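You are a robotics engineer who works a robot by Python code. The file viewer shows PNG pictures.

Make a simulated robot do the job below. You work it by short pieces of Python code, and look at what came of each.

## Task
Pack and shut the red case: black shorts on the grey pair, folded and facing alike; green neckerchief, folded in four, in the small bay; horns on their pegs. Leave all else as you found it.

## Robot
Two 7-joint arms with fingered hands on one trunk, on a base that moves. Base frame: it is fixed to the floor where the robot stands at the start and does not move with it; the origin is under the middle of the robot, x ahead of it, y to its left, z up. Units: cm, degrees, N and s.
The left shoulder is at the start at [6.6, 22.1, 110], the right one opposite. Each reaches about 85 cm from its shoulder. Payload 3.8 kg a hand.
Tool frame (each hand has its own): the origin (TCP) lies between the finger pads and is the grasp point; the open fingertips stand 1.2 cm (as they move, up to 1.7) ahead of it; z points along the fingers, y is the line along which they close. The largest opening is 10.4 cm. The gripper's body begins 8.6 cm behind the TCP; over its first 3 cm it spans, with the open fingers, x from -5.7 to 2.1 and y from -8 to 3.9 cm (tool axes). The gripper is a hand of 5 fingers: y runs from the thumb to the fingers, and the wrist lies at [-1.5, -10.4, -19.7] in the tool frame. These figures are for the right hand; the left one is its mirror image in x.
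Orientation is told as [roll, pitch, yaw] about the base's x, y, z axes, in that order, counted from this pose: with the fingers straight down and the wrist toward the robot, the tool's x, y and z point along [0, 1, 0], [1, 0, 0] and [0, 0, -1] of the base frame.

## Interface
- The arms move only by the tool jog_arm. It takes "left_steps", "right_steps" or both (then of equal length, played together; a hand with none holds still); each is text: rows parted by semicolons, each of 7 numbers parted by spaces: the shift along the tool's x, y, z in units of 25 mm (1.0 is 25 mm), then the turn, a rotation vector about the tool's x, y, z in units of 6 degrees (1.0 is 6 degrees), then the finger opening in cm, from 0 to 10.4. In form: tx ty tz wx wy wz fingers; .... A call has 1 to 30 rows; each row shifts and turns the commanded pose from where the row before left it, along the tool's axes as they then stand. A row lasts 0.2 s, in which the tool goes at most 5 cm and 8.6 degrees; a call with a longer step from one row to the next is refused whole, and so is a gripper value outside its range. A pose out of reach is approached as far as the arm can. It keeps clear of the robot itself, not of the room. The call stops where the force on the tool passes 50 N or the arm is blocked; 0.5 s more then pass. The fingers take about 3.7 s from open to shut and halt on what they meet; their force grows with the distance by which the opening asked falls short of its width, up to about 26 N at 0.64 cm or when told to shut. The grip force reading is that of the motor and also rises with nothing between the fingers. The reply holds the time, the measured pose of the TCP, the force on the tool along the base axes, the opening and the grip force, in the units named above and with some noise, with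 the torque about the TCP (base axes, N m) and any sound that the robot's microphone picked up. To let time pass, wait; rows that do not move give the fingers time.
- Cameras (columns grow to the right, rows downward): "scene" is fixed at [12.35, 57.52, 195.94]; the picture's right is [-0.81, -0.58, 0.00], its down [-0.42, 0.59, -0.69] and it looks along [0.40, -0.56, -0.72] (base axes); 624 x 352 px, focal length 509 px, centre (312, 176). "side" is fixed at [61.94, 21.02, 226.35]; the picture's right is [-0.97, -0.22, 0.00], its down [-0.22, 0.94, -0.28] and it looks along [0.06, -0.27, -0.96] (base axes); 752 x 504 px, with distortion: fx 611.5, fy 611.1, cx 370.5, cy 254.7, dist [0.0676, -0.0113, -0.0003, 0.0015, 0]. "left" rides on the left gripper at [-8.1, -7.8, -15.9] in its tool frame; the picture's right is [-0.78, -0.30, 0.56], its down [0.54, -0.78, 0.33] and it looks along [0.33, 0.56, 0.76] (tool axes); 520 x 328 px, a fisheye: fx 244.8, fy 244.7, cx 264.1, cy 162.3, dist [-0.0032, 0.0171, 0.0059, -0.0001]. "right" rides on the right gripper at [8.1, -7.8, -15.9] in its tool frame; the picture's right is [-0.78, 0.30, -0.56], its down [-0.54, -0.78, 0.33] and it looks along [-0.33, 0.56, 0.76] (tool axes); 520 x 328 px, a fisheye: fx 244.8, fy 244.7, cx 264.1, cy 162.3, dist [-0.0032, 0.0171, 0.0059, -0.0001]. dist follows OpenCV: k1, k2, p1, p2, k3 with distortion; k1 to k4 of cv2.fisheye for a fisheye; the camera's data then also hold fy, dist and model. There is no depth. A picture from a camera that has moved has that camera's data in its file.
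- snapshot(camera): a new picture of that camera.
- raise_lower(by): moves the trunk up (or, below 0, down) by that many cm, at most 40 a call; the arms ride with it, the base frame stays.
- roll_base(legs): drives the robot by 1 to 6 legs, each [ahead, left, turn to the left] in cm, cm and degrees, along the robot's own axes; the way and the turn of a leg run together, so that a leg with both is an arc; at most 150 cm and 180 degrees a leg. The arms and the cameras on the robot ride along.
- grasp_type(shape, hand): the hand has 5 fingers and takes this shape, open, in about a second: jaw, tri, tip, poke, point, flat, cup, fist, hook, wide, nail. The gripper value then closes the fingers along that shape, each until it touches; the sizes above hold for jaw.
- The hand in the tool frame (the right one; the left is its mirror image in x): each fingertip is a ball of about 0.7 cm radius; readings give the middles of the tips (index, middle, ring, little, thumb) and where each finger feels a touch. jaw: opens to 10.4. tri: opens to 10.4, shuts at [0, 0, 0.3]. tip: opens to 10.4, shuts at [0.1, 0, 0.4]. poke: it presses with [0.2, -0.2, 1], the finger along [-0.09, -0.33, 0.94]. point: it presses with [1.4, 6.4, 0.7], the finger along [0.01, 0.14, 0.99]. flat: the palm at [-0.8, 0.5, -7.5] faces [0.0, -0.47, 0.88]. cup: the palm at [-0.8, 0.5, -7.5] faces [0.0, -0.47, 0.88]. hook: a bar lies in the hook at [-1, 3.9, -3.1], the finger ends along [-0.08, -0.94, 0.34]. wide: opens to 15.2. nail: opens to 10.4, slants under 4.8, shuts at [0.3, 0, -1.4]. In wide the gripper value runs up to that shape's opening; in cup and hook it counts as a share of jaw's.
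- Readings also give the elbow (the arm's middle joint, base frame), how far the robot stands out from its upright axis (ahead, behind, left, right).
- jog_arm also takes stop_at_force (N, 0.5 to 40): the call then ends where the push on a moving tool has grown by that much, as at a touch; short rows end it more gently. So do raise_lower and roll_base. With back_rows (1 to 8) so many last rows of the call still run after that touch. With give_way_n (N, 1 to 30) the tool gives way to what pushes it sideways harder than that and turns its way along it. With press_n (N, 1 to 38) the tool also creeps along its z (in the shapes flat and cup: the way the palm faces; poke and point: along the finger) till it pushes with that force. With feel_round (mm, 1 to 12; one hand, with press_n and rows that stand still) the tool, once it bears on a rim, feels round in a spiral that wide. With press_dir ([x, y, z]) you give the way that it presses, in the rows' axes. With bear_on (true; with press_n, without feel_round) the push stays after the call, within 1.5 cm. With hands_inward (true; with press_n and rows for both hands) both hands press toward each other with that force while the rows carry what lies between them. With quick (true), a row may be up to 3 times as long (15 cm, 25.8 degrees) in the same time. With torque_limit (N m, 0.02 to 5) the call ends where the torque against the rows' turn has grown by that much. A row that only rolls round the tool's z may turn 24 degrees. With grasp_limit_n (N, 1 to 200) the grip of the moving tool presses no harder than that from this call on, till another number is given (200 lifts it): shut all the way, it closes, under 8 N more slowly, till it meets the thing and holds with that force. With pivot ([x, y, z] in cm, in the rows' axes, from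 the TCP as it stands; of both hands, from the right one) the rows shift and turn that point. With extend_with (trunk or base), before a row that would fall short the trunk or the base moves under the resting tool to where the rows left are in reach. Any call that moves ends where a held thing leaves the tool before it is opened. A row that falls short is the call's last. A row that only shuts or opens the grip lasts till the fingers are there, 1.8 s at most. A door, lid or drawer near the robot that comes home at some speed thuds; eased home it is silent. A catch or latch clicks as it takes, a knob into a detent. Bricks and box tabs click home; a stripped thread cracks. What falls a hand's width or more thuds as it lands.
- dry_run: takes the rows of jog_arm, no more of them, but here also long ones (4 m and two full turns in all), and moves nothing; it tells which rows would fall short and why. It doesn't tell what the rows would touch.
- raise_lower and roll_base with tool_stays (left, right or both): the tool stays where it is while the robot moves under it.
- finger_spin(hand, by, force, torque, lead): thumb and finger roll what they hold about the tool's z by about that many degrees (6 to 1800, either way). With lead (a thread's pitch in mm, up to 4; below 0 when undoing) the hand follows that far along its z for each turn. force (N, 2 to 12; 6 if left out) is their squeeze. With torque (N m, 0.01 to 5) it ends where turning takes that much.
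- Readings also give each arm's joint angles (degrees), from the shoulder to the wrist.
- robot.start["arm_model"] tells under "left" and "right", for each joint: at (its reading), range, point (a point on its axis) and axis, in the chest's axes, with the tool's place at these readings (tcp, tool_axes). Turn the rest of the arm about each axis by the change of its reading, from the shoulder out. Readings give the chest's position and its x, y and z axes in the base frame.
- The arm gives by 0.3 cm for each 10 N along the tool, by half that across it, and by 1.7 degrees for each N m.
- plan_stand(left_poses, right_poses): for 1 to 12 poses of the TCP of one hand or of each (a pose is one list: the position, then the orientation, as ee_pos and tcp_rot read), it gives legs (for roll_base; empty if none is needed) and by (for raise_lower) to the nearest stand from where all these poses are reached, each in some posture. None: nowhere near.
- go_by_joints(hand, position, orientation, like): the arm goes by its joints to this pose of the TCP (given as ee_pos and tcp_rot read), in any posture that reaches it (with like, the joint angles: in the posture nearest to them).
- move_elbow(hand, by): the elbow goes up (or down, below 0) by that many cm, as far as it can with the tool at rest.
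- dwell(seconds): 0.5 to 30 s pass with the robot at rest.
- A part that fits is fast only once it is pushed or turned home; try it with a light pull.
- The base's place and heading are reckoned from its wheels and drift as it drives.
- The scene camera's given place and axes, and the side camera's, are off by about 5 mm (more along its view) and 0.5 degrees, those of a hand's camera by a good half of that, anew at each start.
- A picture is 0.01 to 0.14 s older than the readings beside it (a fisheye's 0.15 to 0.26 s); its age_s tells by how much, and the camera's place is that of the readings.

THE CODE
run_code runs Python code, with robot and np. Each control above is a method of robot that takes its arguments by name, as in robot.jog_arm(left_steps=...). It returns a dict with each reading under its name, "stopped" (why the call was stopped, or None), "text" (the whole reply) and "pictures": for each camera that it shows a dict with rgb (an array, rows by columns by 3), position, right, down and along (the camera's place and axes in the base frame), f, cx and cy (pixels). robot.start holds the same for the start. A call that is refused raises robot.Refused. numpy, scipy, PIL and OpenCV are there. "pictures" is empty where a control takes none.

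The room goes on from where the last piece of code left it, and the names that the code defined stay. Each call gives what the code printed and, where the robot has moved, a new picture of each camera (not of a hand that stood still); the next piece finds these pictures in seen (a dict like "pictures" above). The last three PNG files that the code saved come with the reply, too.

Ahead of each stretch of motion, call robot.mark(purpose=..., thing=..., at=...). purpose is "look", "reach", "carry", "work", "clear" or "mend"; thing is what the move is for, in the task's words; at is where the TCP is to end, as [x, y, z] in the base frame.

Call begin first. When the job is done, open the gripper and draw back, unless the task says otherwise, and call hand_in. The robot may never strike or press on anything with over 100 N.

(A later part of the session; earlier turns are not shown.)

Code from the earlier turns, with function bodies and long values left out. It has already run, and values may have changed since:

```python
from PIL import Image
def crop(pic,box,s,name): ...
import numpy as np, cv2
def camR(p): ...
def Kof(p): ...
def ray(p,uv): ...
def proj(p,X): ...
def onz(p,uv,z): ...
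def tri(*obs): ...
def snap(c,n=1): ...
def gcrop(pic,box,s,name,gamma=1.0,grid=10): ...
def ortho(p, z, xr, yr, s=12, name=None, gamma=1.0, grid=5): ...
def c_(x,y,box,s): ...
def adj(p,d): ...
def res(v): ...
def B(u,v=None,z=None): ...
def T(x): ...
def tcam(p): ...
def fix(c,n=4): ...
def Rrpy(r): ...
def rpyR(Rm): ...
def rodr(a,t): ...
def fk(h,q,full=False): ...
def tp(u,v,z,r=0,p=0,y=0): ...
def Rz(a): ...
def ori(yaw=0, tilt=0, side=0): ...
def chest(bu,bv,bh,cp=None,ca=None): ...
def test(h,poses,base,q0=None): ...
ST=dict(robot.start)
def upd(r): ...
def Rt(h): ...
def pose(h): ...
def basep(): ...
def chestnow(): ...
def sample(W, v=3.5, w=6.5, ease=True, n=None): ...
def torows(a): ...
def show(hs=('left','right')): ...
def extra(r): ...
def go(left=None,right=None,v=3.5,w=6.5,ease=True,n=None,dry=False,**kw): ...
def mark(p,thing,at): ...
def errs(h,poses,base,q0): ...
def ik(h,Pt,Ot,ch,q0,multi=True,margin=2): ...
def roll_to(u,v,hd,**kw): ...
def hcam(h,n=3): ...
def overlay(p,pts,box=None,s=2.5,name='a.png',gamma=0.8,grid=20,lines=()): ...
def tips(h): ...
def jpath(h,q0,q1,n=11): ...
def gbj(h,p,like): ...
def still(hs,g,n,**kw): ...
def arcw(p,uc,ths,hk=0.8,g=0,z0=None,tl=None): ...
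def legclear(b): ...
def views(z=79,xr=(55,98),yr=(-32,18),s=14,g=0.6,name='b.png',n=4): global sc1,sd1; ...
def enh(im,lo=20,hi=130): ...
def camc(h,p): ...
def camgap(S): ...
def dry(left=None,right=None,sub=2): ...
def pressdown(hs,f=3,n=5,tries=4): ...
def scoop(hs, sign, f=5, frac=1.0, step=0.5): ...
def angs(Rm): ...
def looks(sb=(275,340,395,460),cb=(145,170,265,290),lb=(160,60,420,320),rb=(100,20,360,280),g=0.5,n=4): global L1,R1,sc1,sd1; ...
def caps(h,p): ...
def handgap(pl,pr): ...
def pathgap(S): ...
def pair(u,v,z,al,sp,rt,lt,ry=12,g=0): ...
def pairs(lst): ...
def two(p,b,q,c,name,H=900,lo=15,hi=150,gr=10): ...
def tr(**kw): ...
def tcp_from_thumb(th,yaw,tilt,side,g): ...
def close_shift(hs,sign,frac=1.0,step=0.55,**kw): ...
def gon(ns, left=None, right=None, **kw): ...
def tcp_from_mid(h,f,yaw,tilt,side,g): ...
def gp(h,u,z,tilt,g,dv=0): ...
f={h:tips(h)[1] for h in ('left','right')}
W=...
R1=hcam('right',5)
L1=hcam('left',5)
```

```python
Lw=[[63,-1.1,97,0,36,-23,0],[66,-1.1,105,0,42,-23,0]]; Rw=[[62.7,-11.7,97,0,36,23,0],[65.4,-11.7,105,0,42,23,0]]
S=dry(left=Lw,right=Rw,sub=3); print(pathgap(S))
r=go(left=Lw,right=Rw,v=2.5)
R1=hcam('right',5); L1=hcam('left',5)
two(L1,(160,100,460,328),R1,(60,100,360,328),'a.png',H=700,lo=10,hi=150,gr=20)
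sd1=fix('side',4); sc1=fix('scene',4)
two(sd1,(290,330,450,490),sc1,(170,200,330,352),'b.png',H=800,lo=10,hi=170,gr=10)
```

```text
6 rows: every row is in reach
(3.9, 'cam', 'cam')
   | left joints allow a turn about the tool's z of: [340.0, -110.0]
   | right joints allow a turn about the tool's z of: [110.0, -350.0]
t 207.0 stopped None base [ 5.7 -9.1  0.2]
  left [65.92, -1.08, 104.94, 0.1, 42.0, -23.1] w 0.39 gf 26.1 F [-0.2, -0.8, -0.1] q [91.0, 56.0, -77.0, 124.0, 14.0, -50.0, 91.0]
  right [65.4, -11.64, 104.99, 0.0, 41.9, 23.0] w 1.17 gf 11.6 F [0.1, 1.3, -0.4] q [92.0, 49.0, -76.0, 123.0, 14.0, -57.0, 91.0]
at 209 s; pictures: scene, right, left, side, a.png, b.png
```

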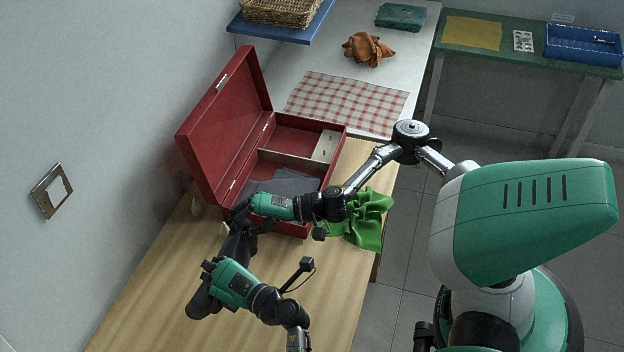

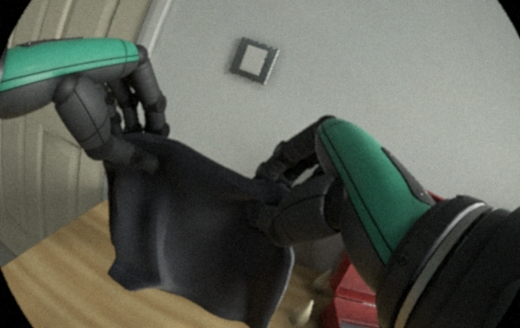

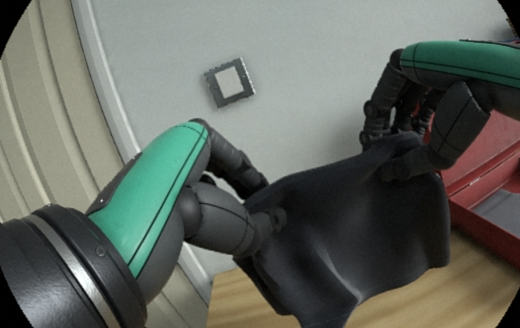

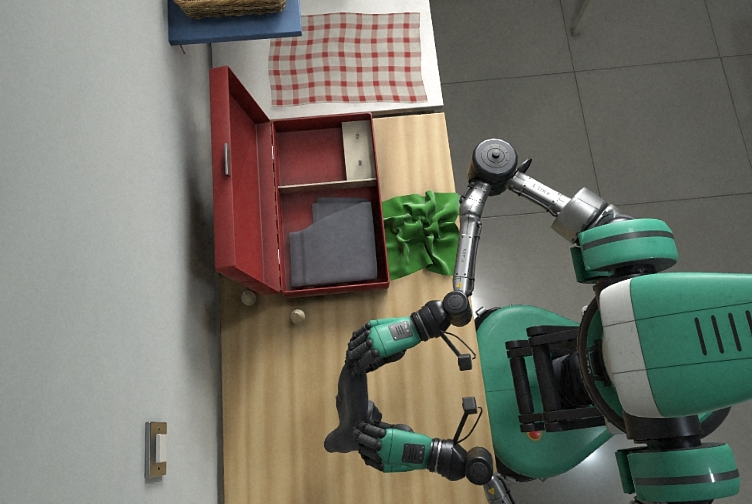

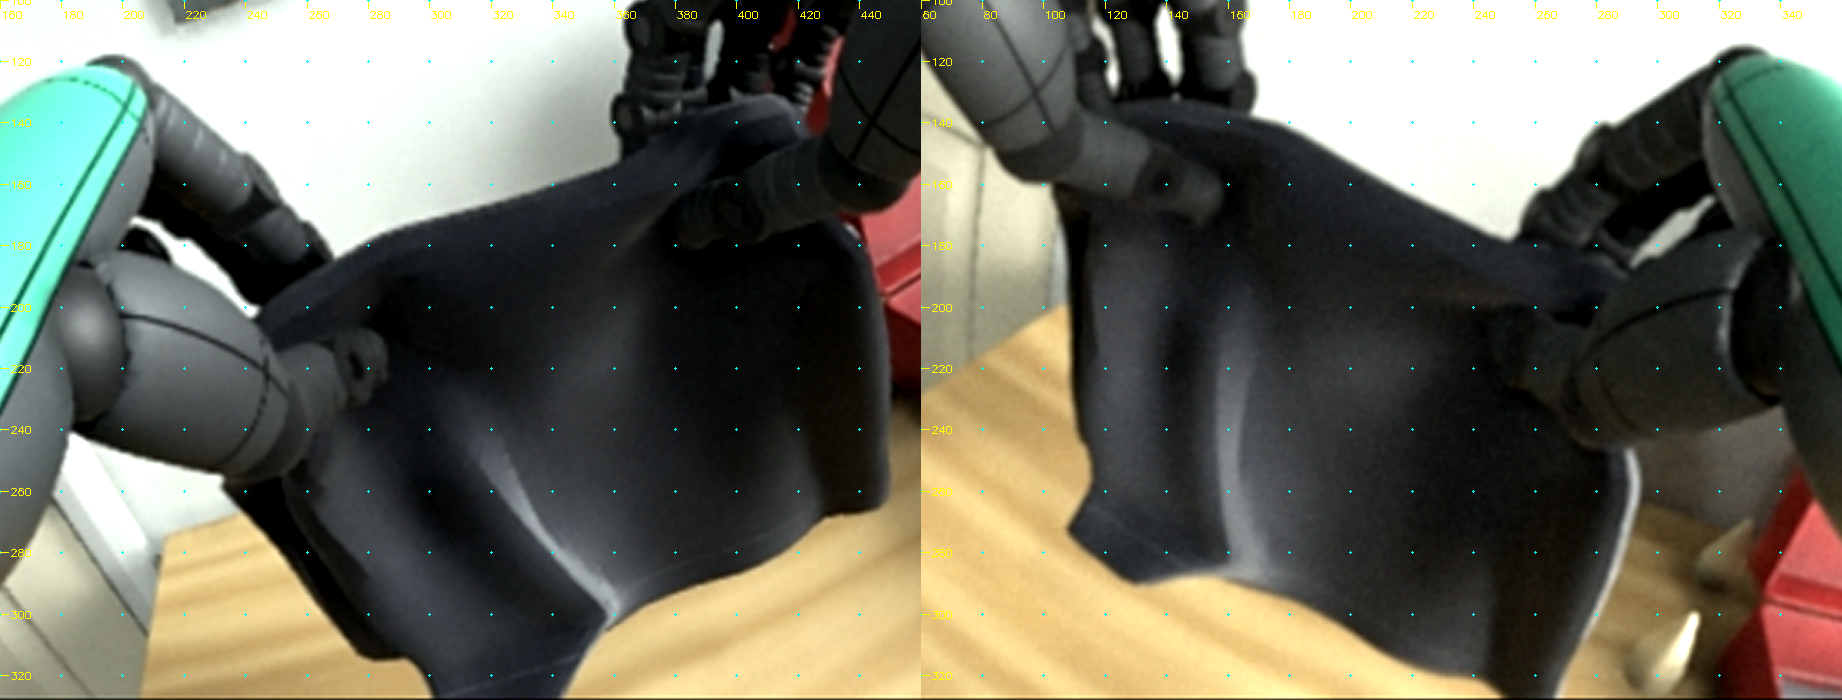

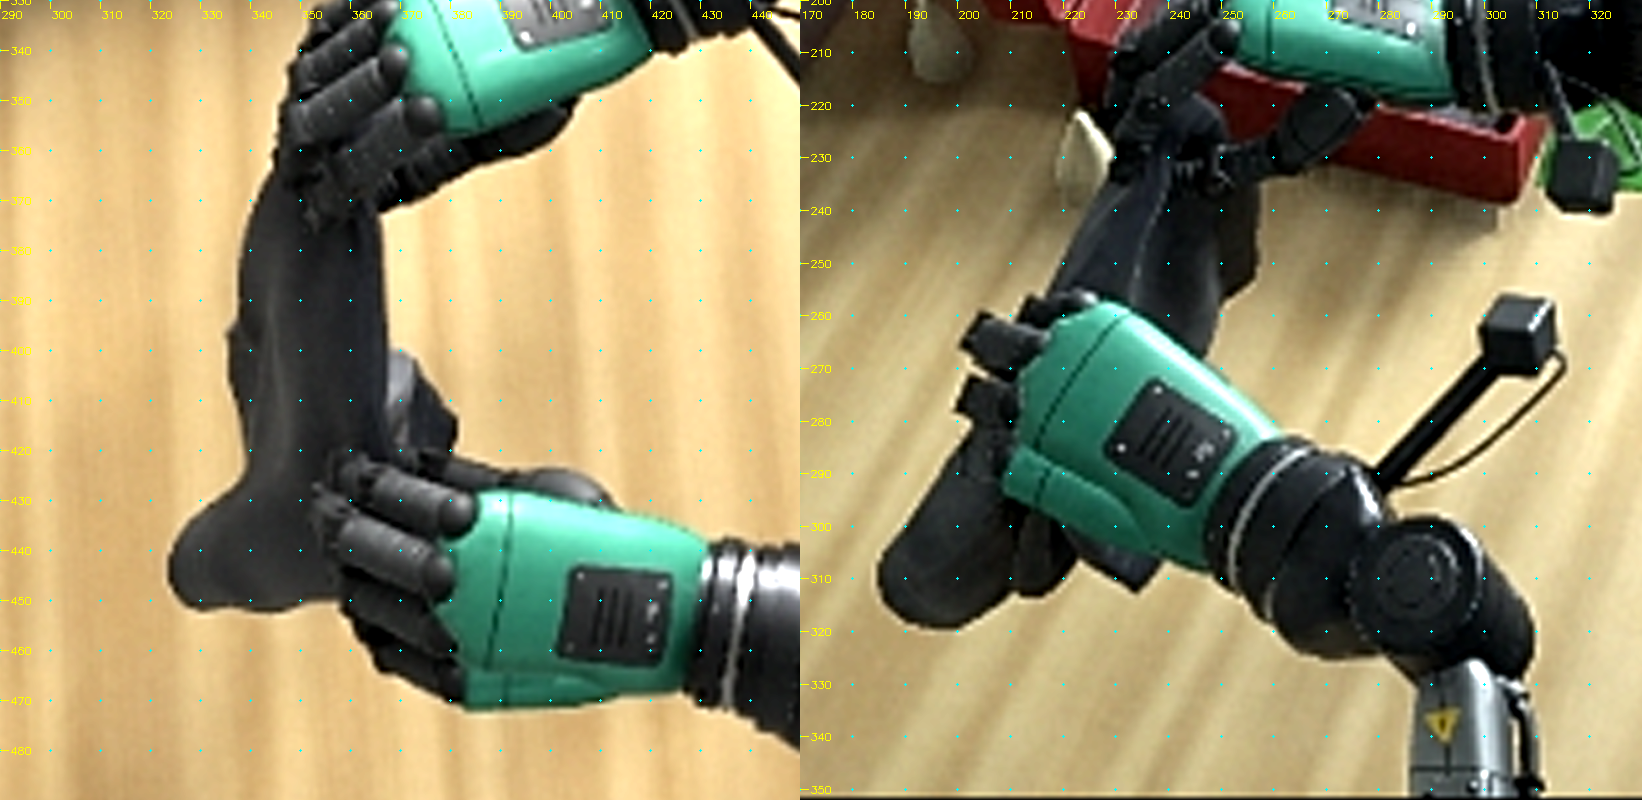

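```python
print(tr(sd=(324,444),sc=(187,313)), tr(sd=(381,416),sc=(234,312)))
r=roll_to(5.7,-48,0.2)
views(z=84,xr=(50,92),yr=(-68,-24),s=17,name='b.png')
R1=hcam('right',5); L1=hcam('left',5)
pts=[np.array(x) for x in [(82.7,-33.4,84.1),(82.7,-78.5,84.1),(57,-33.4,84.1),(80.5,-35.5,80.8),(59.3,-35.5,80.8),(59.3,-55.5,80.8),(79.8,-28.1,85)]]
a=overlay(L1,pts,(60,0,520,328),2.0,None,0.55,20); b=overlay(R1,pts,(0,0,460,328),2.0,None,0.55,20)
Image.fromarray(np.hstack([a,b])).save('a.png')
```

```text
(array([74.94,  1.94, 87.58]), [0.13, 0.13]) (array([63.19, -1.87, 88.53]), [1.41, 1.41])
t 211.6 stopped None base [  5.9 -48.1   0.1]
  left [65.74, -39.98, 104.97, 0.2, 42.0, -23.2] w 0.39 gf 25.8 F [-0.1, -0.8, 0.3] q [91.0, 56.0, -77.0, 124.0, 14.0, -50.0, 91.0]
  right [65.16, -50.64, 105.02, 0.2, 41.9, 22.8] w 0.81 gf 12.4 F [-0.0, 2.1, -1.0] q [92.0, 49.0, -76.0, 123.0, 14.0, -57.0, 91.0]
at 214 s; pictures: scene, right, left, side, b.png, a.png
```

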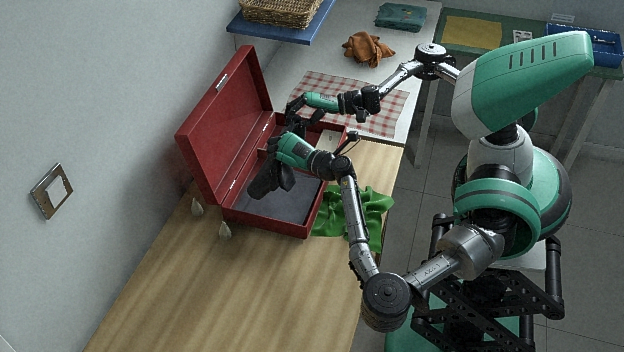

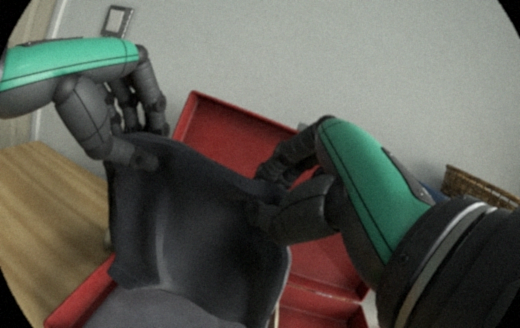

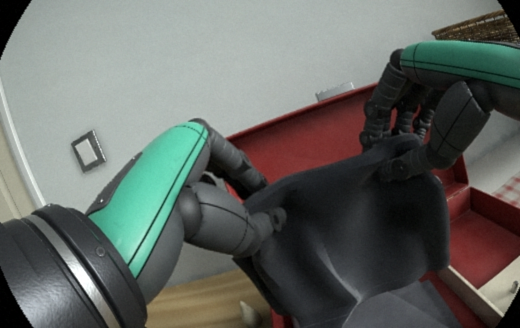

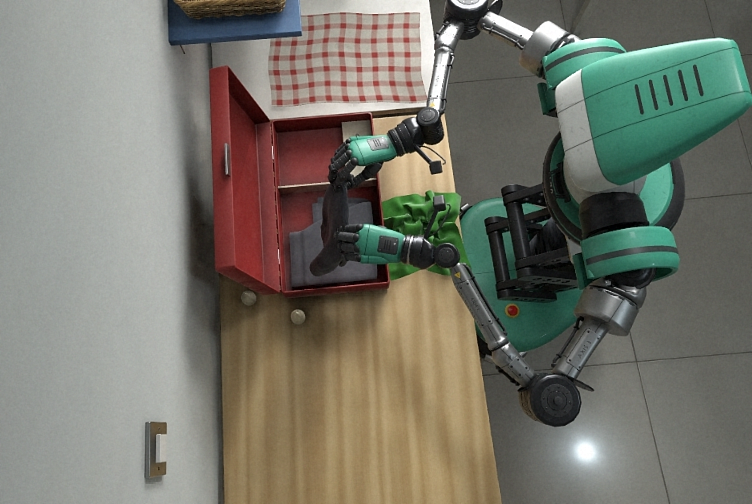

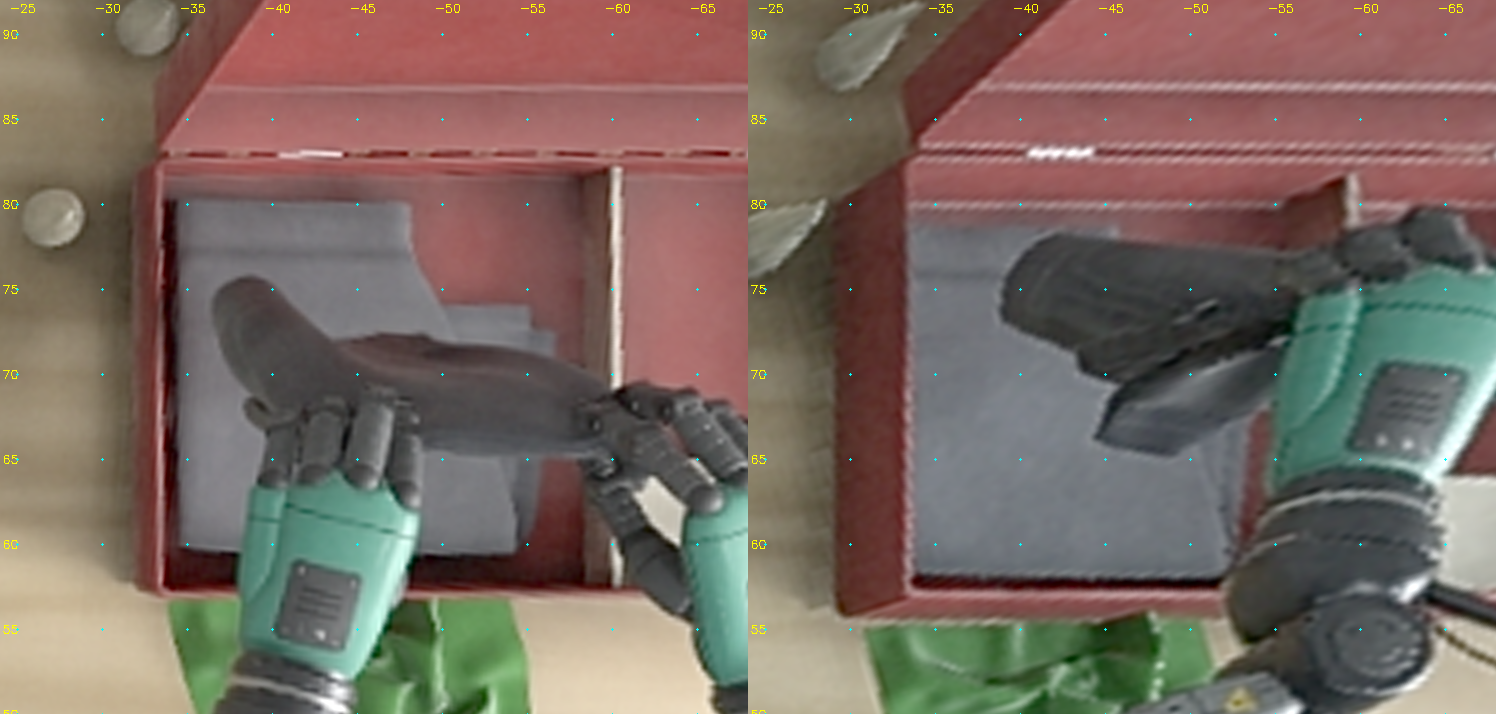

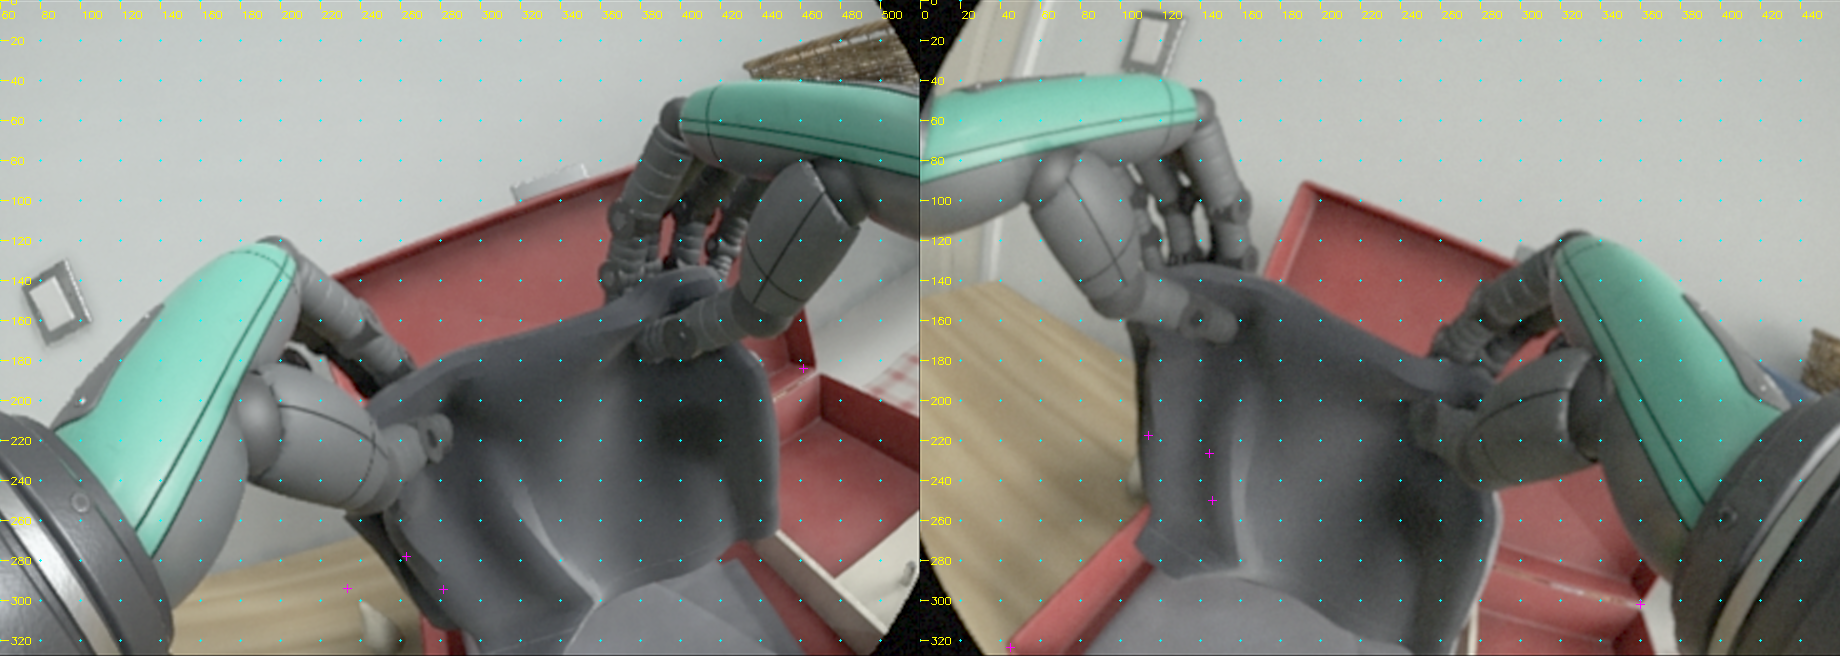

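```python
def pr(u,z,t,g=0,dv=0,sk=0.3,s=23): return [u+sk,-40.2+dv,z,0,t,-s,g],[u-sk,-50.9+dv,z,0,t,s,g]
def both(*ps): 
    return dict(left=[p[0] for p in ps],right=[p[1] for p in ps])
W=both(pr(72.5,105,46),pr(77.5,102.5,50),pr(77.5,98.5,50))
S=dry(**both(pr(72.5,105,46),pr(77.5,102.5,50),pr(77.5,98.5,50),pr(76,92.5,48),pr(70,88,44),pr(63,84.5,38)),sub=3); print(pathgap(S))
r=go(**W,v=2.2,stop_at_force=None) if False else go(**W,v=2.2)
def caselook(z=84):
    global R1,L1
    views(z=z,xr=(50,92),yr=(-68,-24),s=17,name='b.png')
    R1=hcam('right',4); L1=hcam('left',4)
    two(L1,(200,100,520,328),R1,(20,100,340,328),'a.png',H=640,lo=10,hi=170,gr=20)
caselook()
```

```text
18 rows: every row is in reach
(4.2, 'cam', 'cam')
   | left joints allow a turn about the tool's z of: [320.0, -190.0]
   | right joints allow a turn about the tool's z of: [180.0, -330.0]
t 216.0 stopped None base [  5.9 -48.2   0.1]
  left [77.8, -40.44, 98.55, -0.2, 49.8, -23.0] w 0.39 gf 25.6 F [-0.4, 0.1, 0.6] q [79.0, 41.0, -74.0, 94.0, -12.0, -32.0, 99.0]
  right [77.21, -51.01, 98.5, -0.5, 50.0, 23.4] w 0.45 gf 11.4 F [0.0, 0.4, -0.4] q [80.0, 37.0, -74.0, 95.0, -12.0, -37.0, 99.0]
at 217 s; pictures: scene, right, left, side, b.png, a.png
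```

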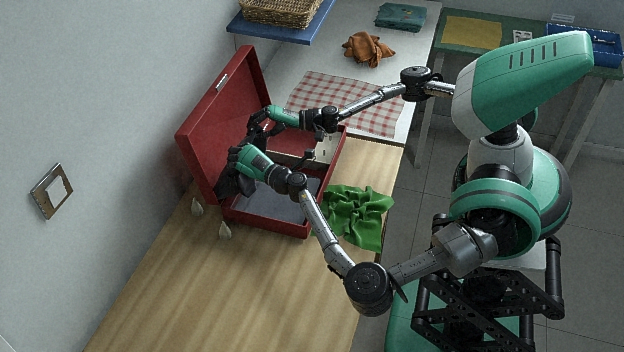

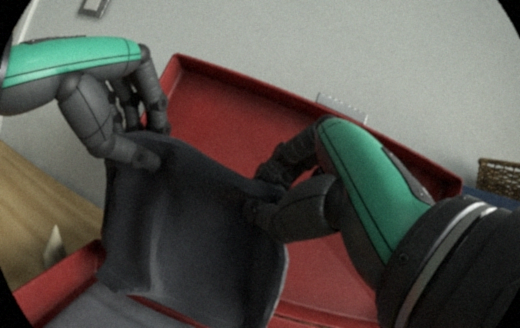

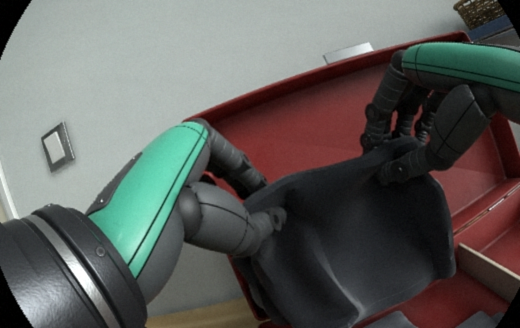

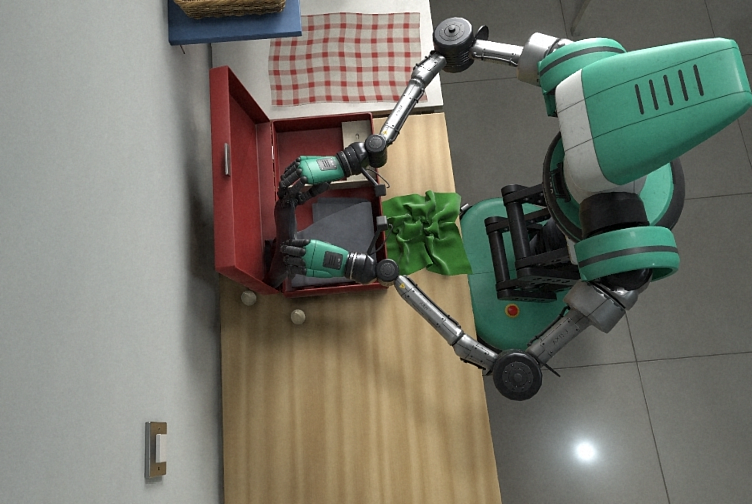

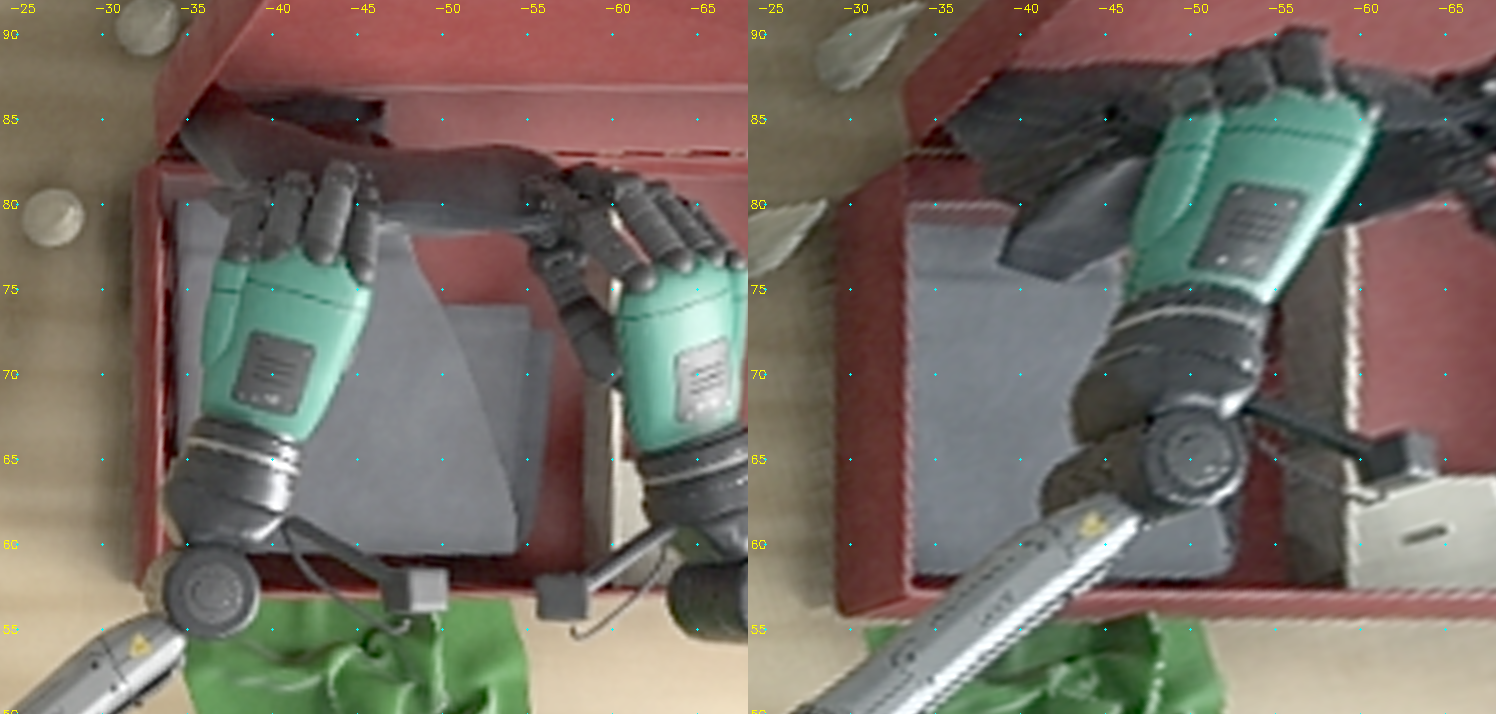

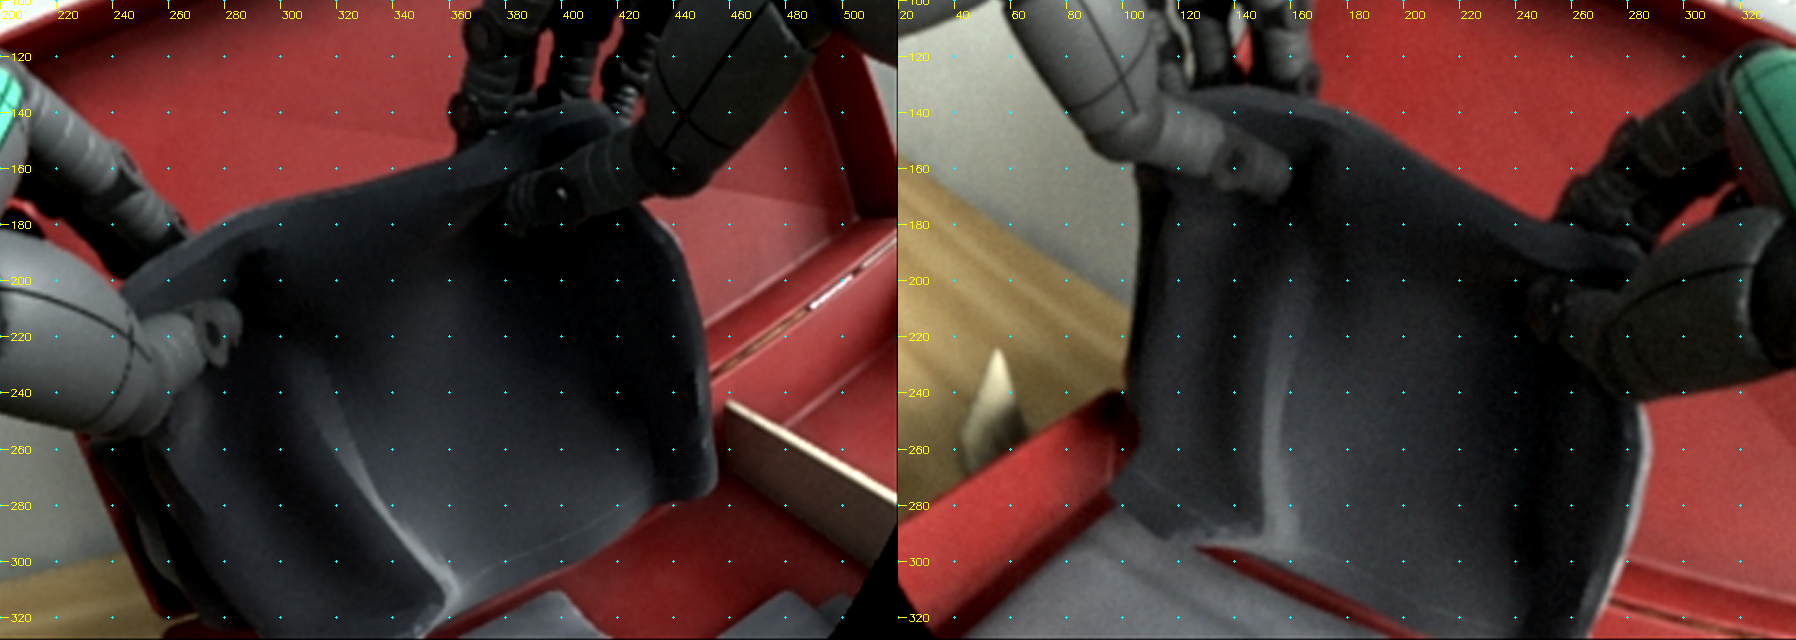

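```python
W=both(pr(76.5,92.8,48,dv=-0.3),pr(71,88.8,42,dv=-0.4),pr(65.5,86,30,dv=-0.5))
r=go(**W,v=1.6)
caselook(82)
```

```text
| left joints allow a turn about the tool's z of: [330.0, -130.0]
   | right joints allow a turn about the tool's z of: [130.0, -340.0]
t 220.5 stopped None base [  5.9 -48.2   0. ]
  left [65.78, -40.75, 85.9, -0.1, 30.5, -22.8] w 0.39 gf 26.1 F [-0.0, -2.5, 0.3] q [70.0, 51.0, -79.0, 114.0, -0.0, -44.0, 97.0]
  right [65.11, -51.51, 85.99, 0.3, 29.9, 23.0] w 0.39 gf 26.3 F [0.7, 2.7, 0.3] q [71.0, 47.0, -80.0, 114.0, 1.0, -48.0, 96.0]
at 221 s; pictures: scene, right, left, side, b.png, a.png
```

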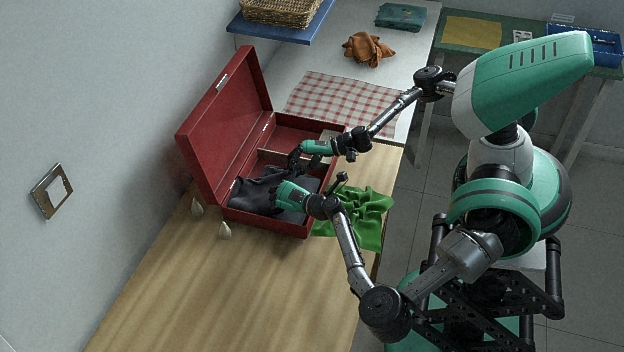

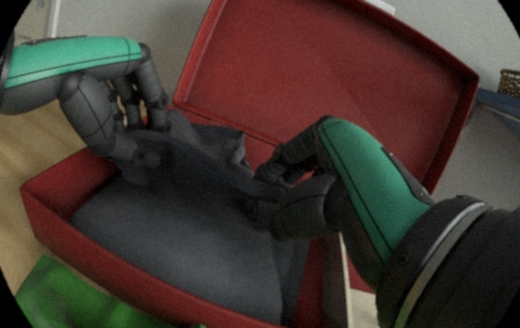

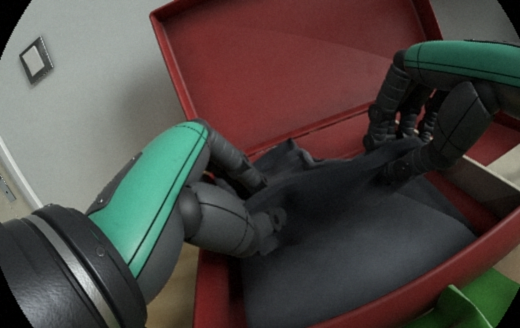

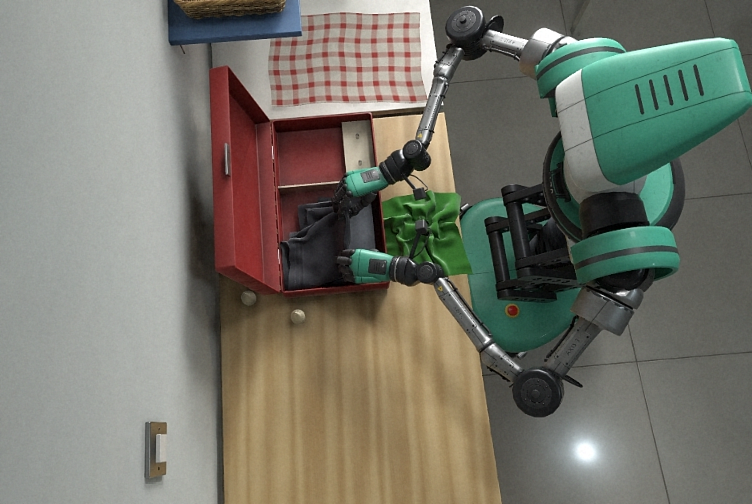

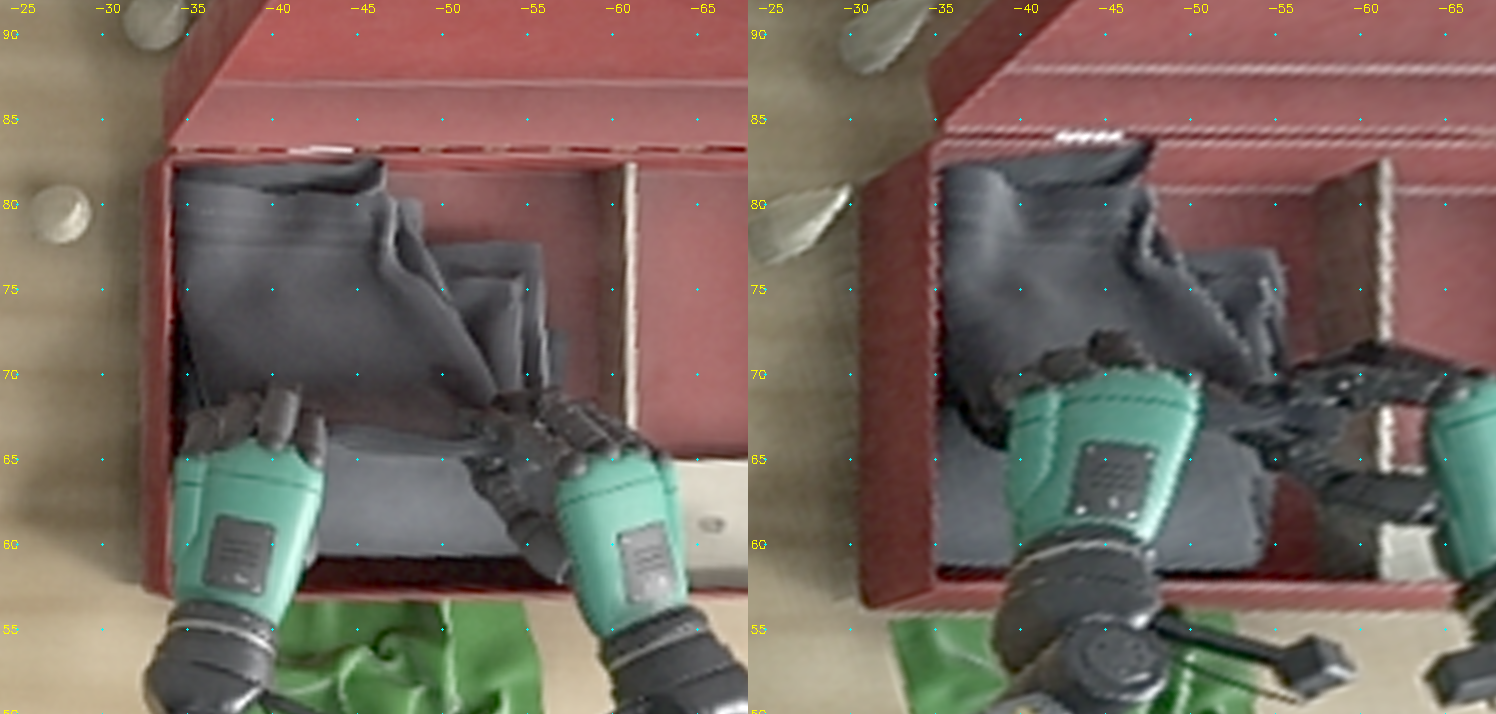

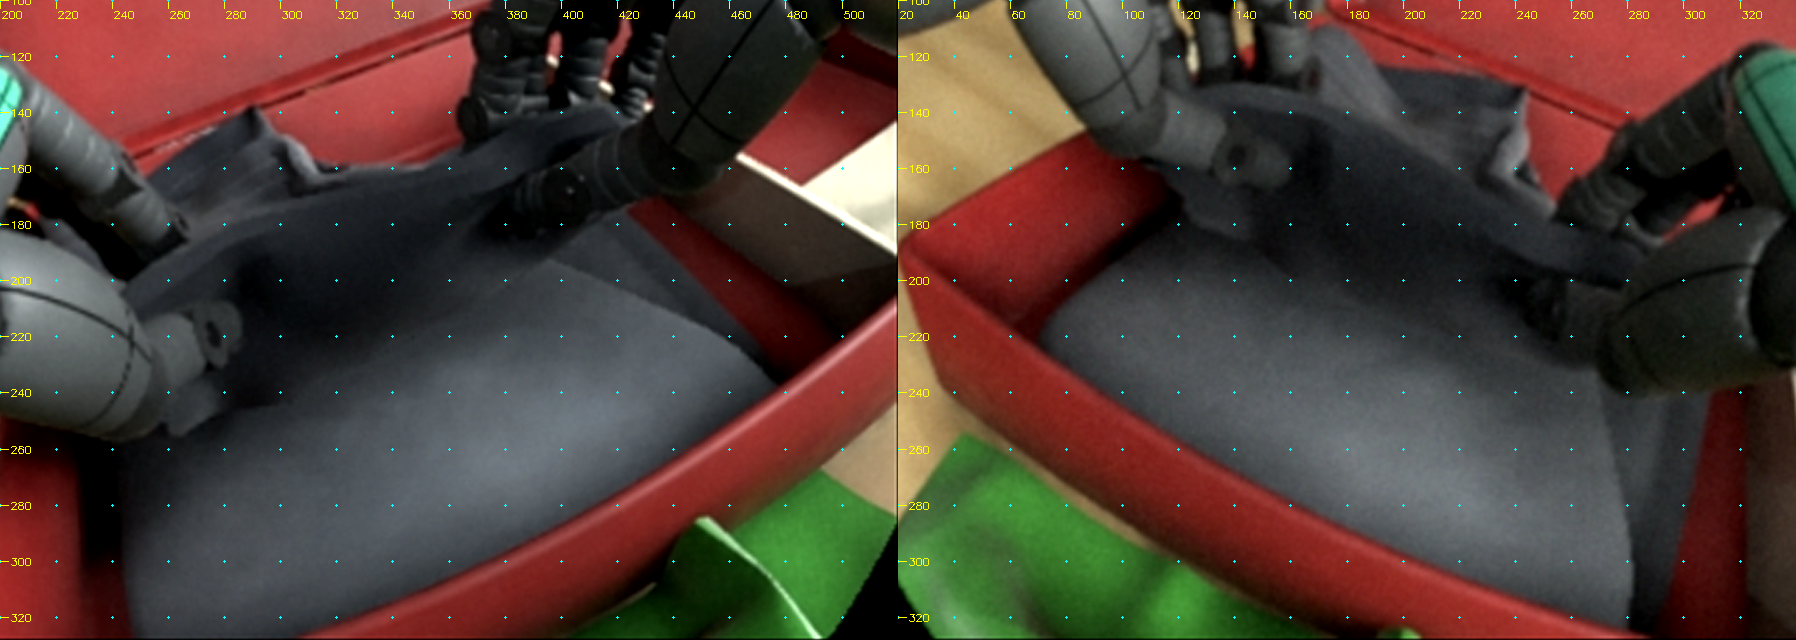

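```python
two(L1,(350,80,500,210),sc1,(280,130,350,190),'a.png',H=700,lo=5,hi=110,gr=10)
two(R1,(50,70,190,200),sd1,(320,165,400,235),'b.png',H=700,lo=5,hi=110,gr=10)
p=pose('right'); Rr=Rt('right')
for x in [(0,-0.9,0.3),(0,-2,-1.5),(0,-3.5,-3.5),(0,-4,-6),(0,-4,-9)]:
    X=p[:3]+Rr@np.array(x); print(x,X.round(1),proj(L1,X).round(),proj(sc1,X).round(),proj(sd1,X).round())
```

```text
(0, -0.9, 0.3) [ 64.5 -51.4  85.3] [392. 172.] [300. 173.] [351. 212.]
(0, -2, -1.5) [ 62.7 -52.1  86.2] [412. 169.] [306. 171.] [358. 207.]
(0, -3.5, -3.5) [ 60.5 -52.9  87. ] [439. 168.] [314. 169.] [367. 202.]
(0, -4, -6) [ 58.9 -53.9  88.8] [467. 150.] [320. 164.] [373. 195.]
(0, -4, -9) [ 57.5 -55.1  91.2] [498. 114.] [326. 156.] [378. 187.]
at 221 s; pictures: a.png, b.png
```

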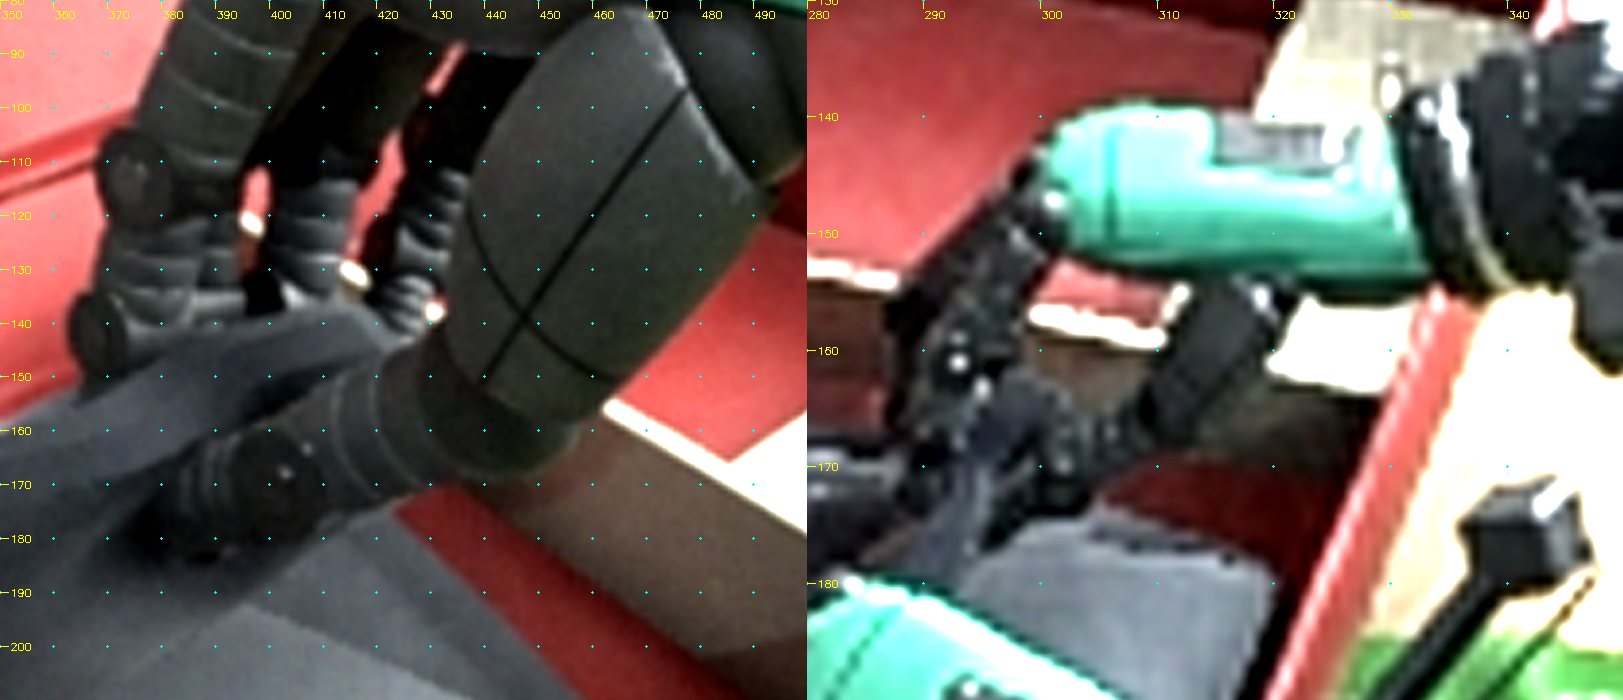

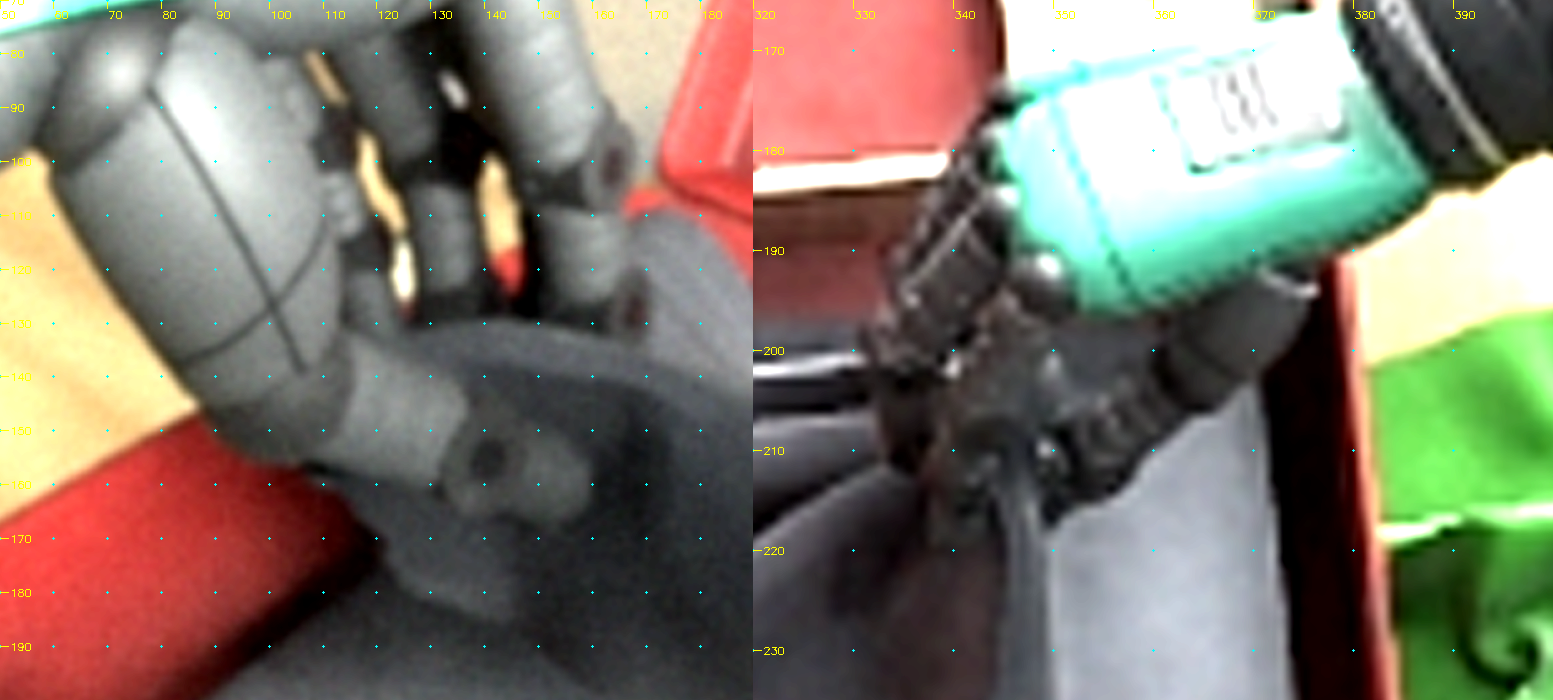

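```python
W=dict(left=[[63.6,-41.3,85.0,0,28,-23,0],[62.3,-41.5,83.8,0,25,-23,0]],right=[[63.0,-51.8,85.0,0,28,23,0],[61.8,-52.0,83.8,0,25,23,0]])
r=go(**W,v=0.9,stop_at_force=6)
caselook(82)
```

```text
| left joints allow a turn about the tool's z of: [340.0, -120.0]
   | right joints allow a turn about the tool's z of: [120.0, -340.0]
t 223.6 stopped None base [  5.9 -48.2   0. ]
  left [62.31, -41.47, 83.85, 0.1, 24.9, -23.3] w 0.39 gf 25.9 F [0.9, -0.7, 0.8] q [68.0, 52.0, -80.0, 118.0, 4.0, -47.0, 96.0]
  right [61.94, -51.97, 83.81, 0.1, 25.3, 22.8] w 0.12 gf 11.9 F [0.7, 1.0, 0.5] q [70.0, 50.0, -82.0, 119.0, 3.0, -51.0, 97.0]
at 224 s; pictures: scene, right, left, side, b.png, a.png
```

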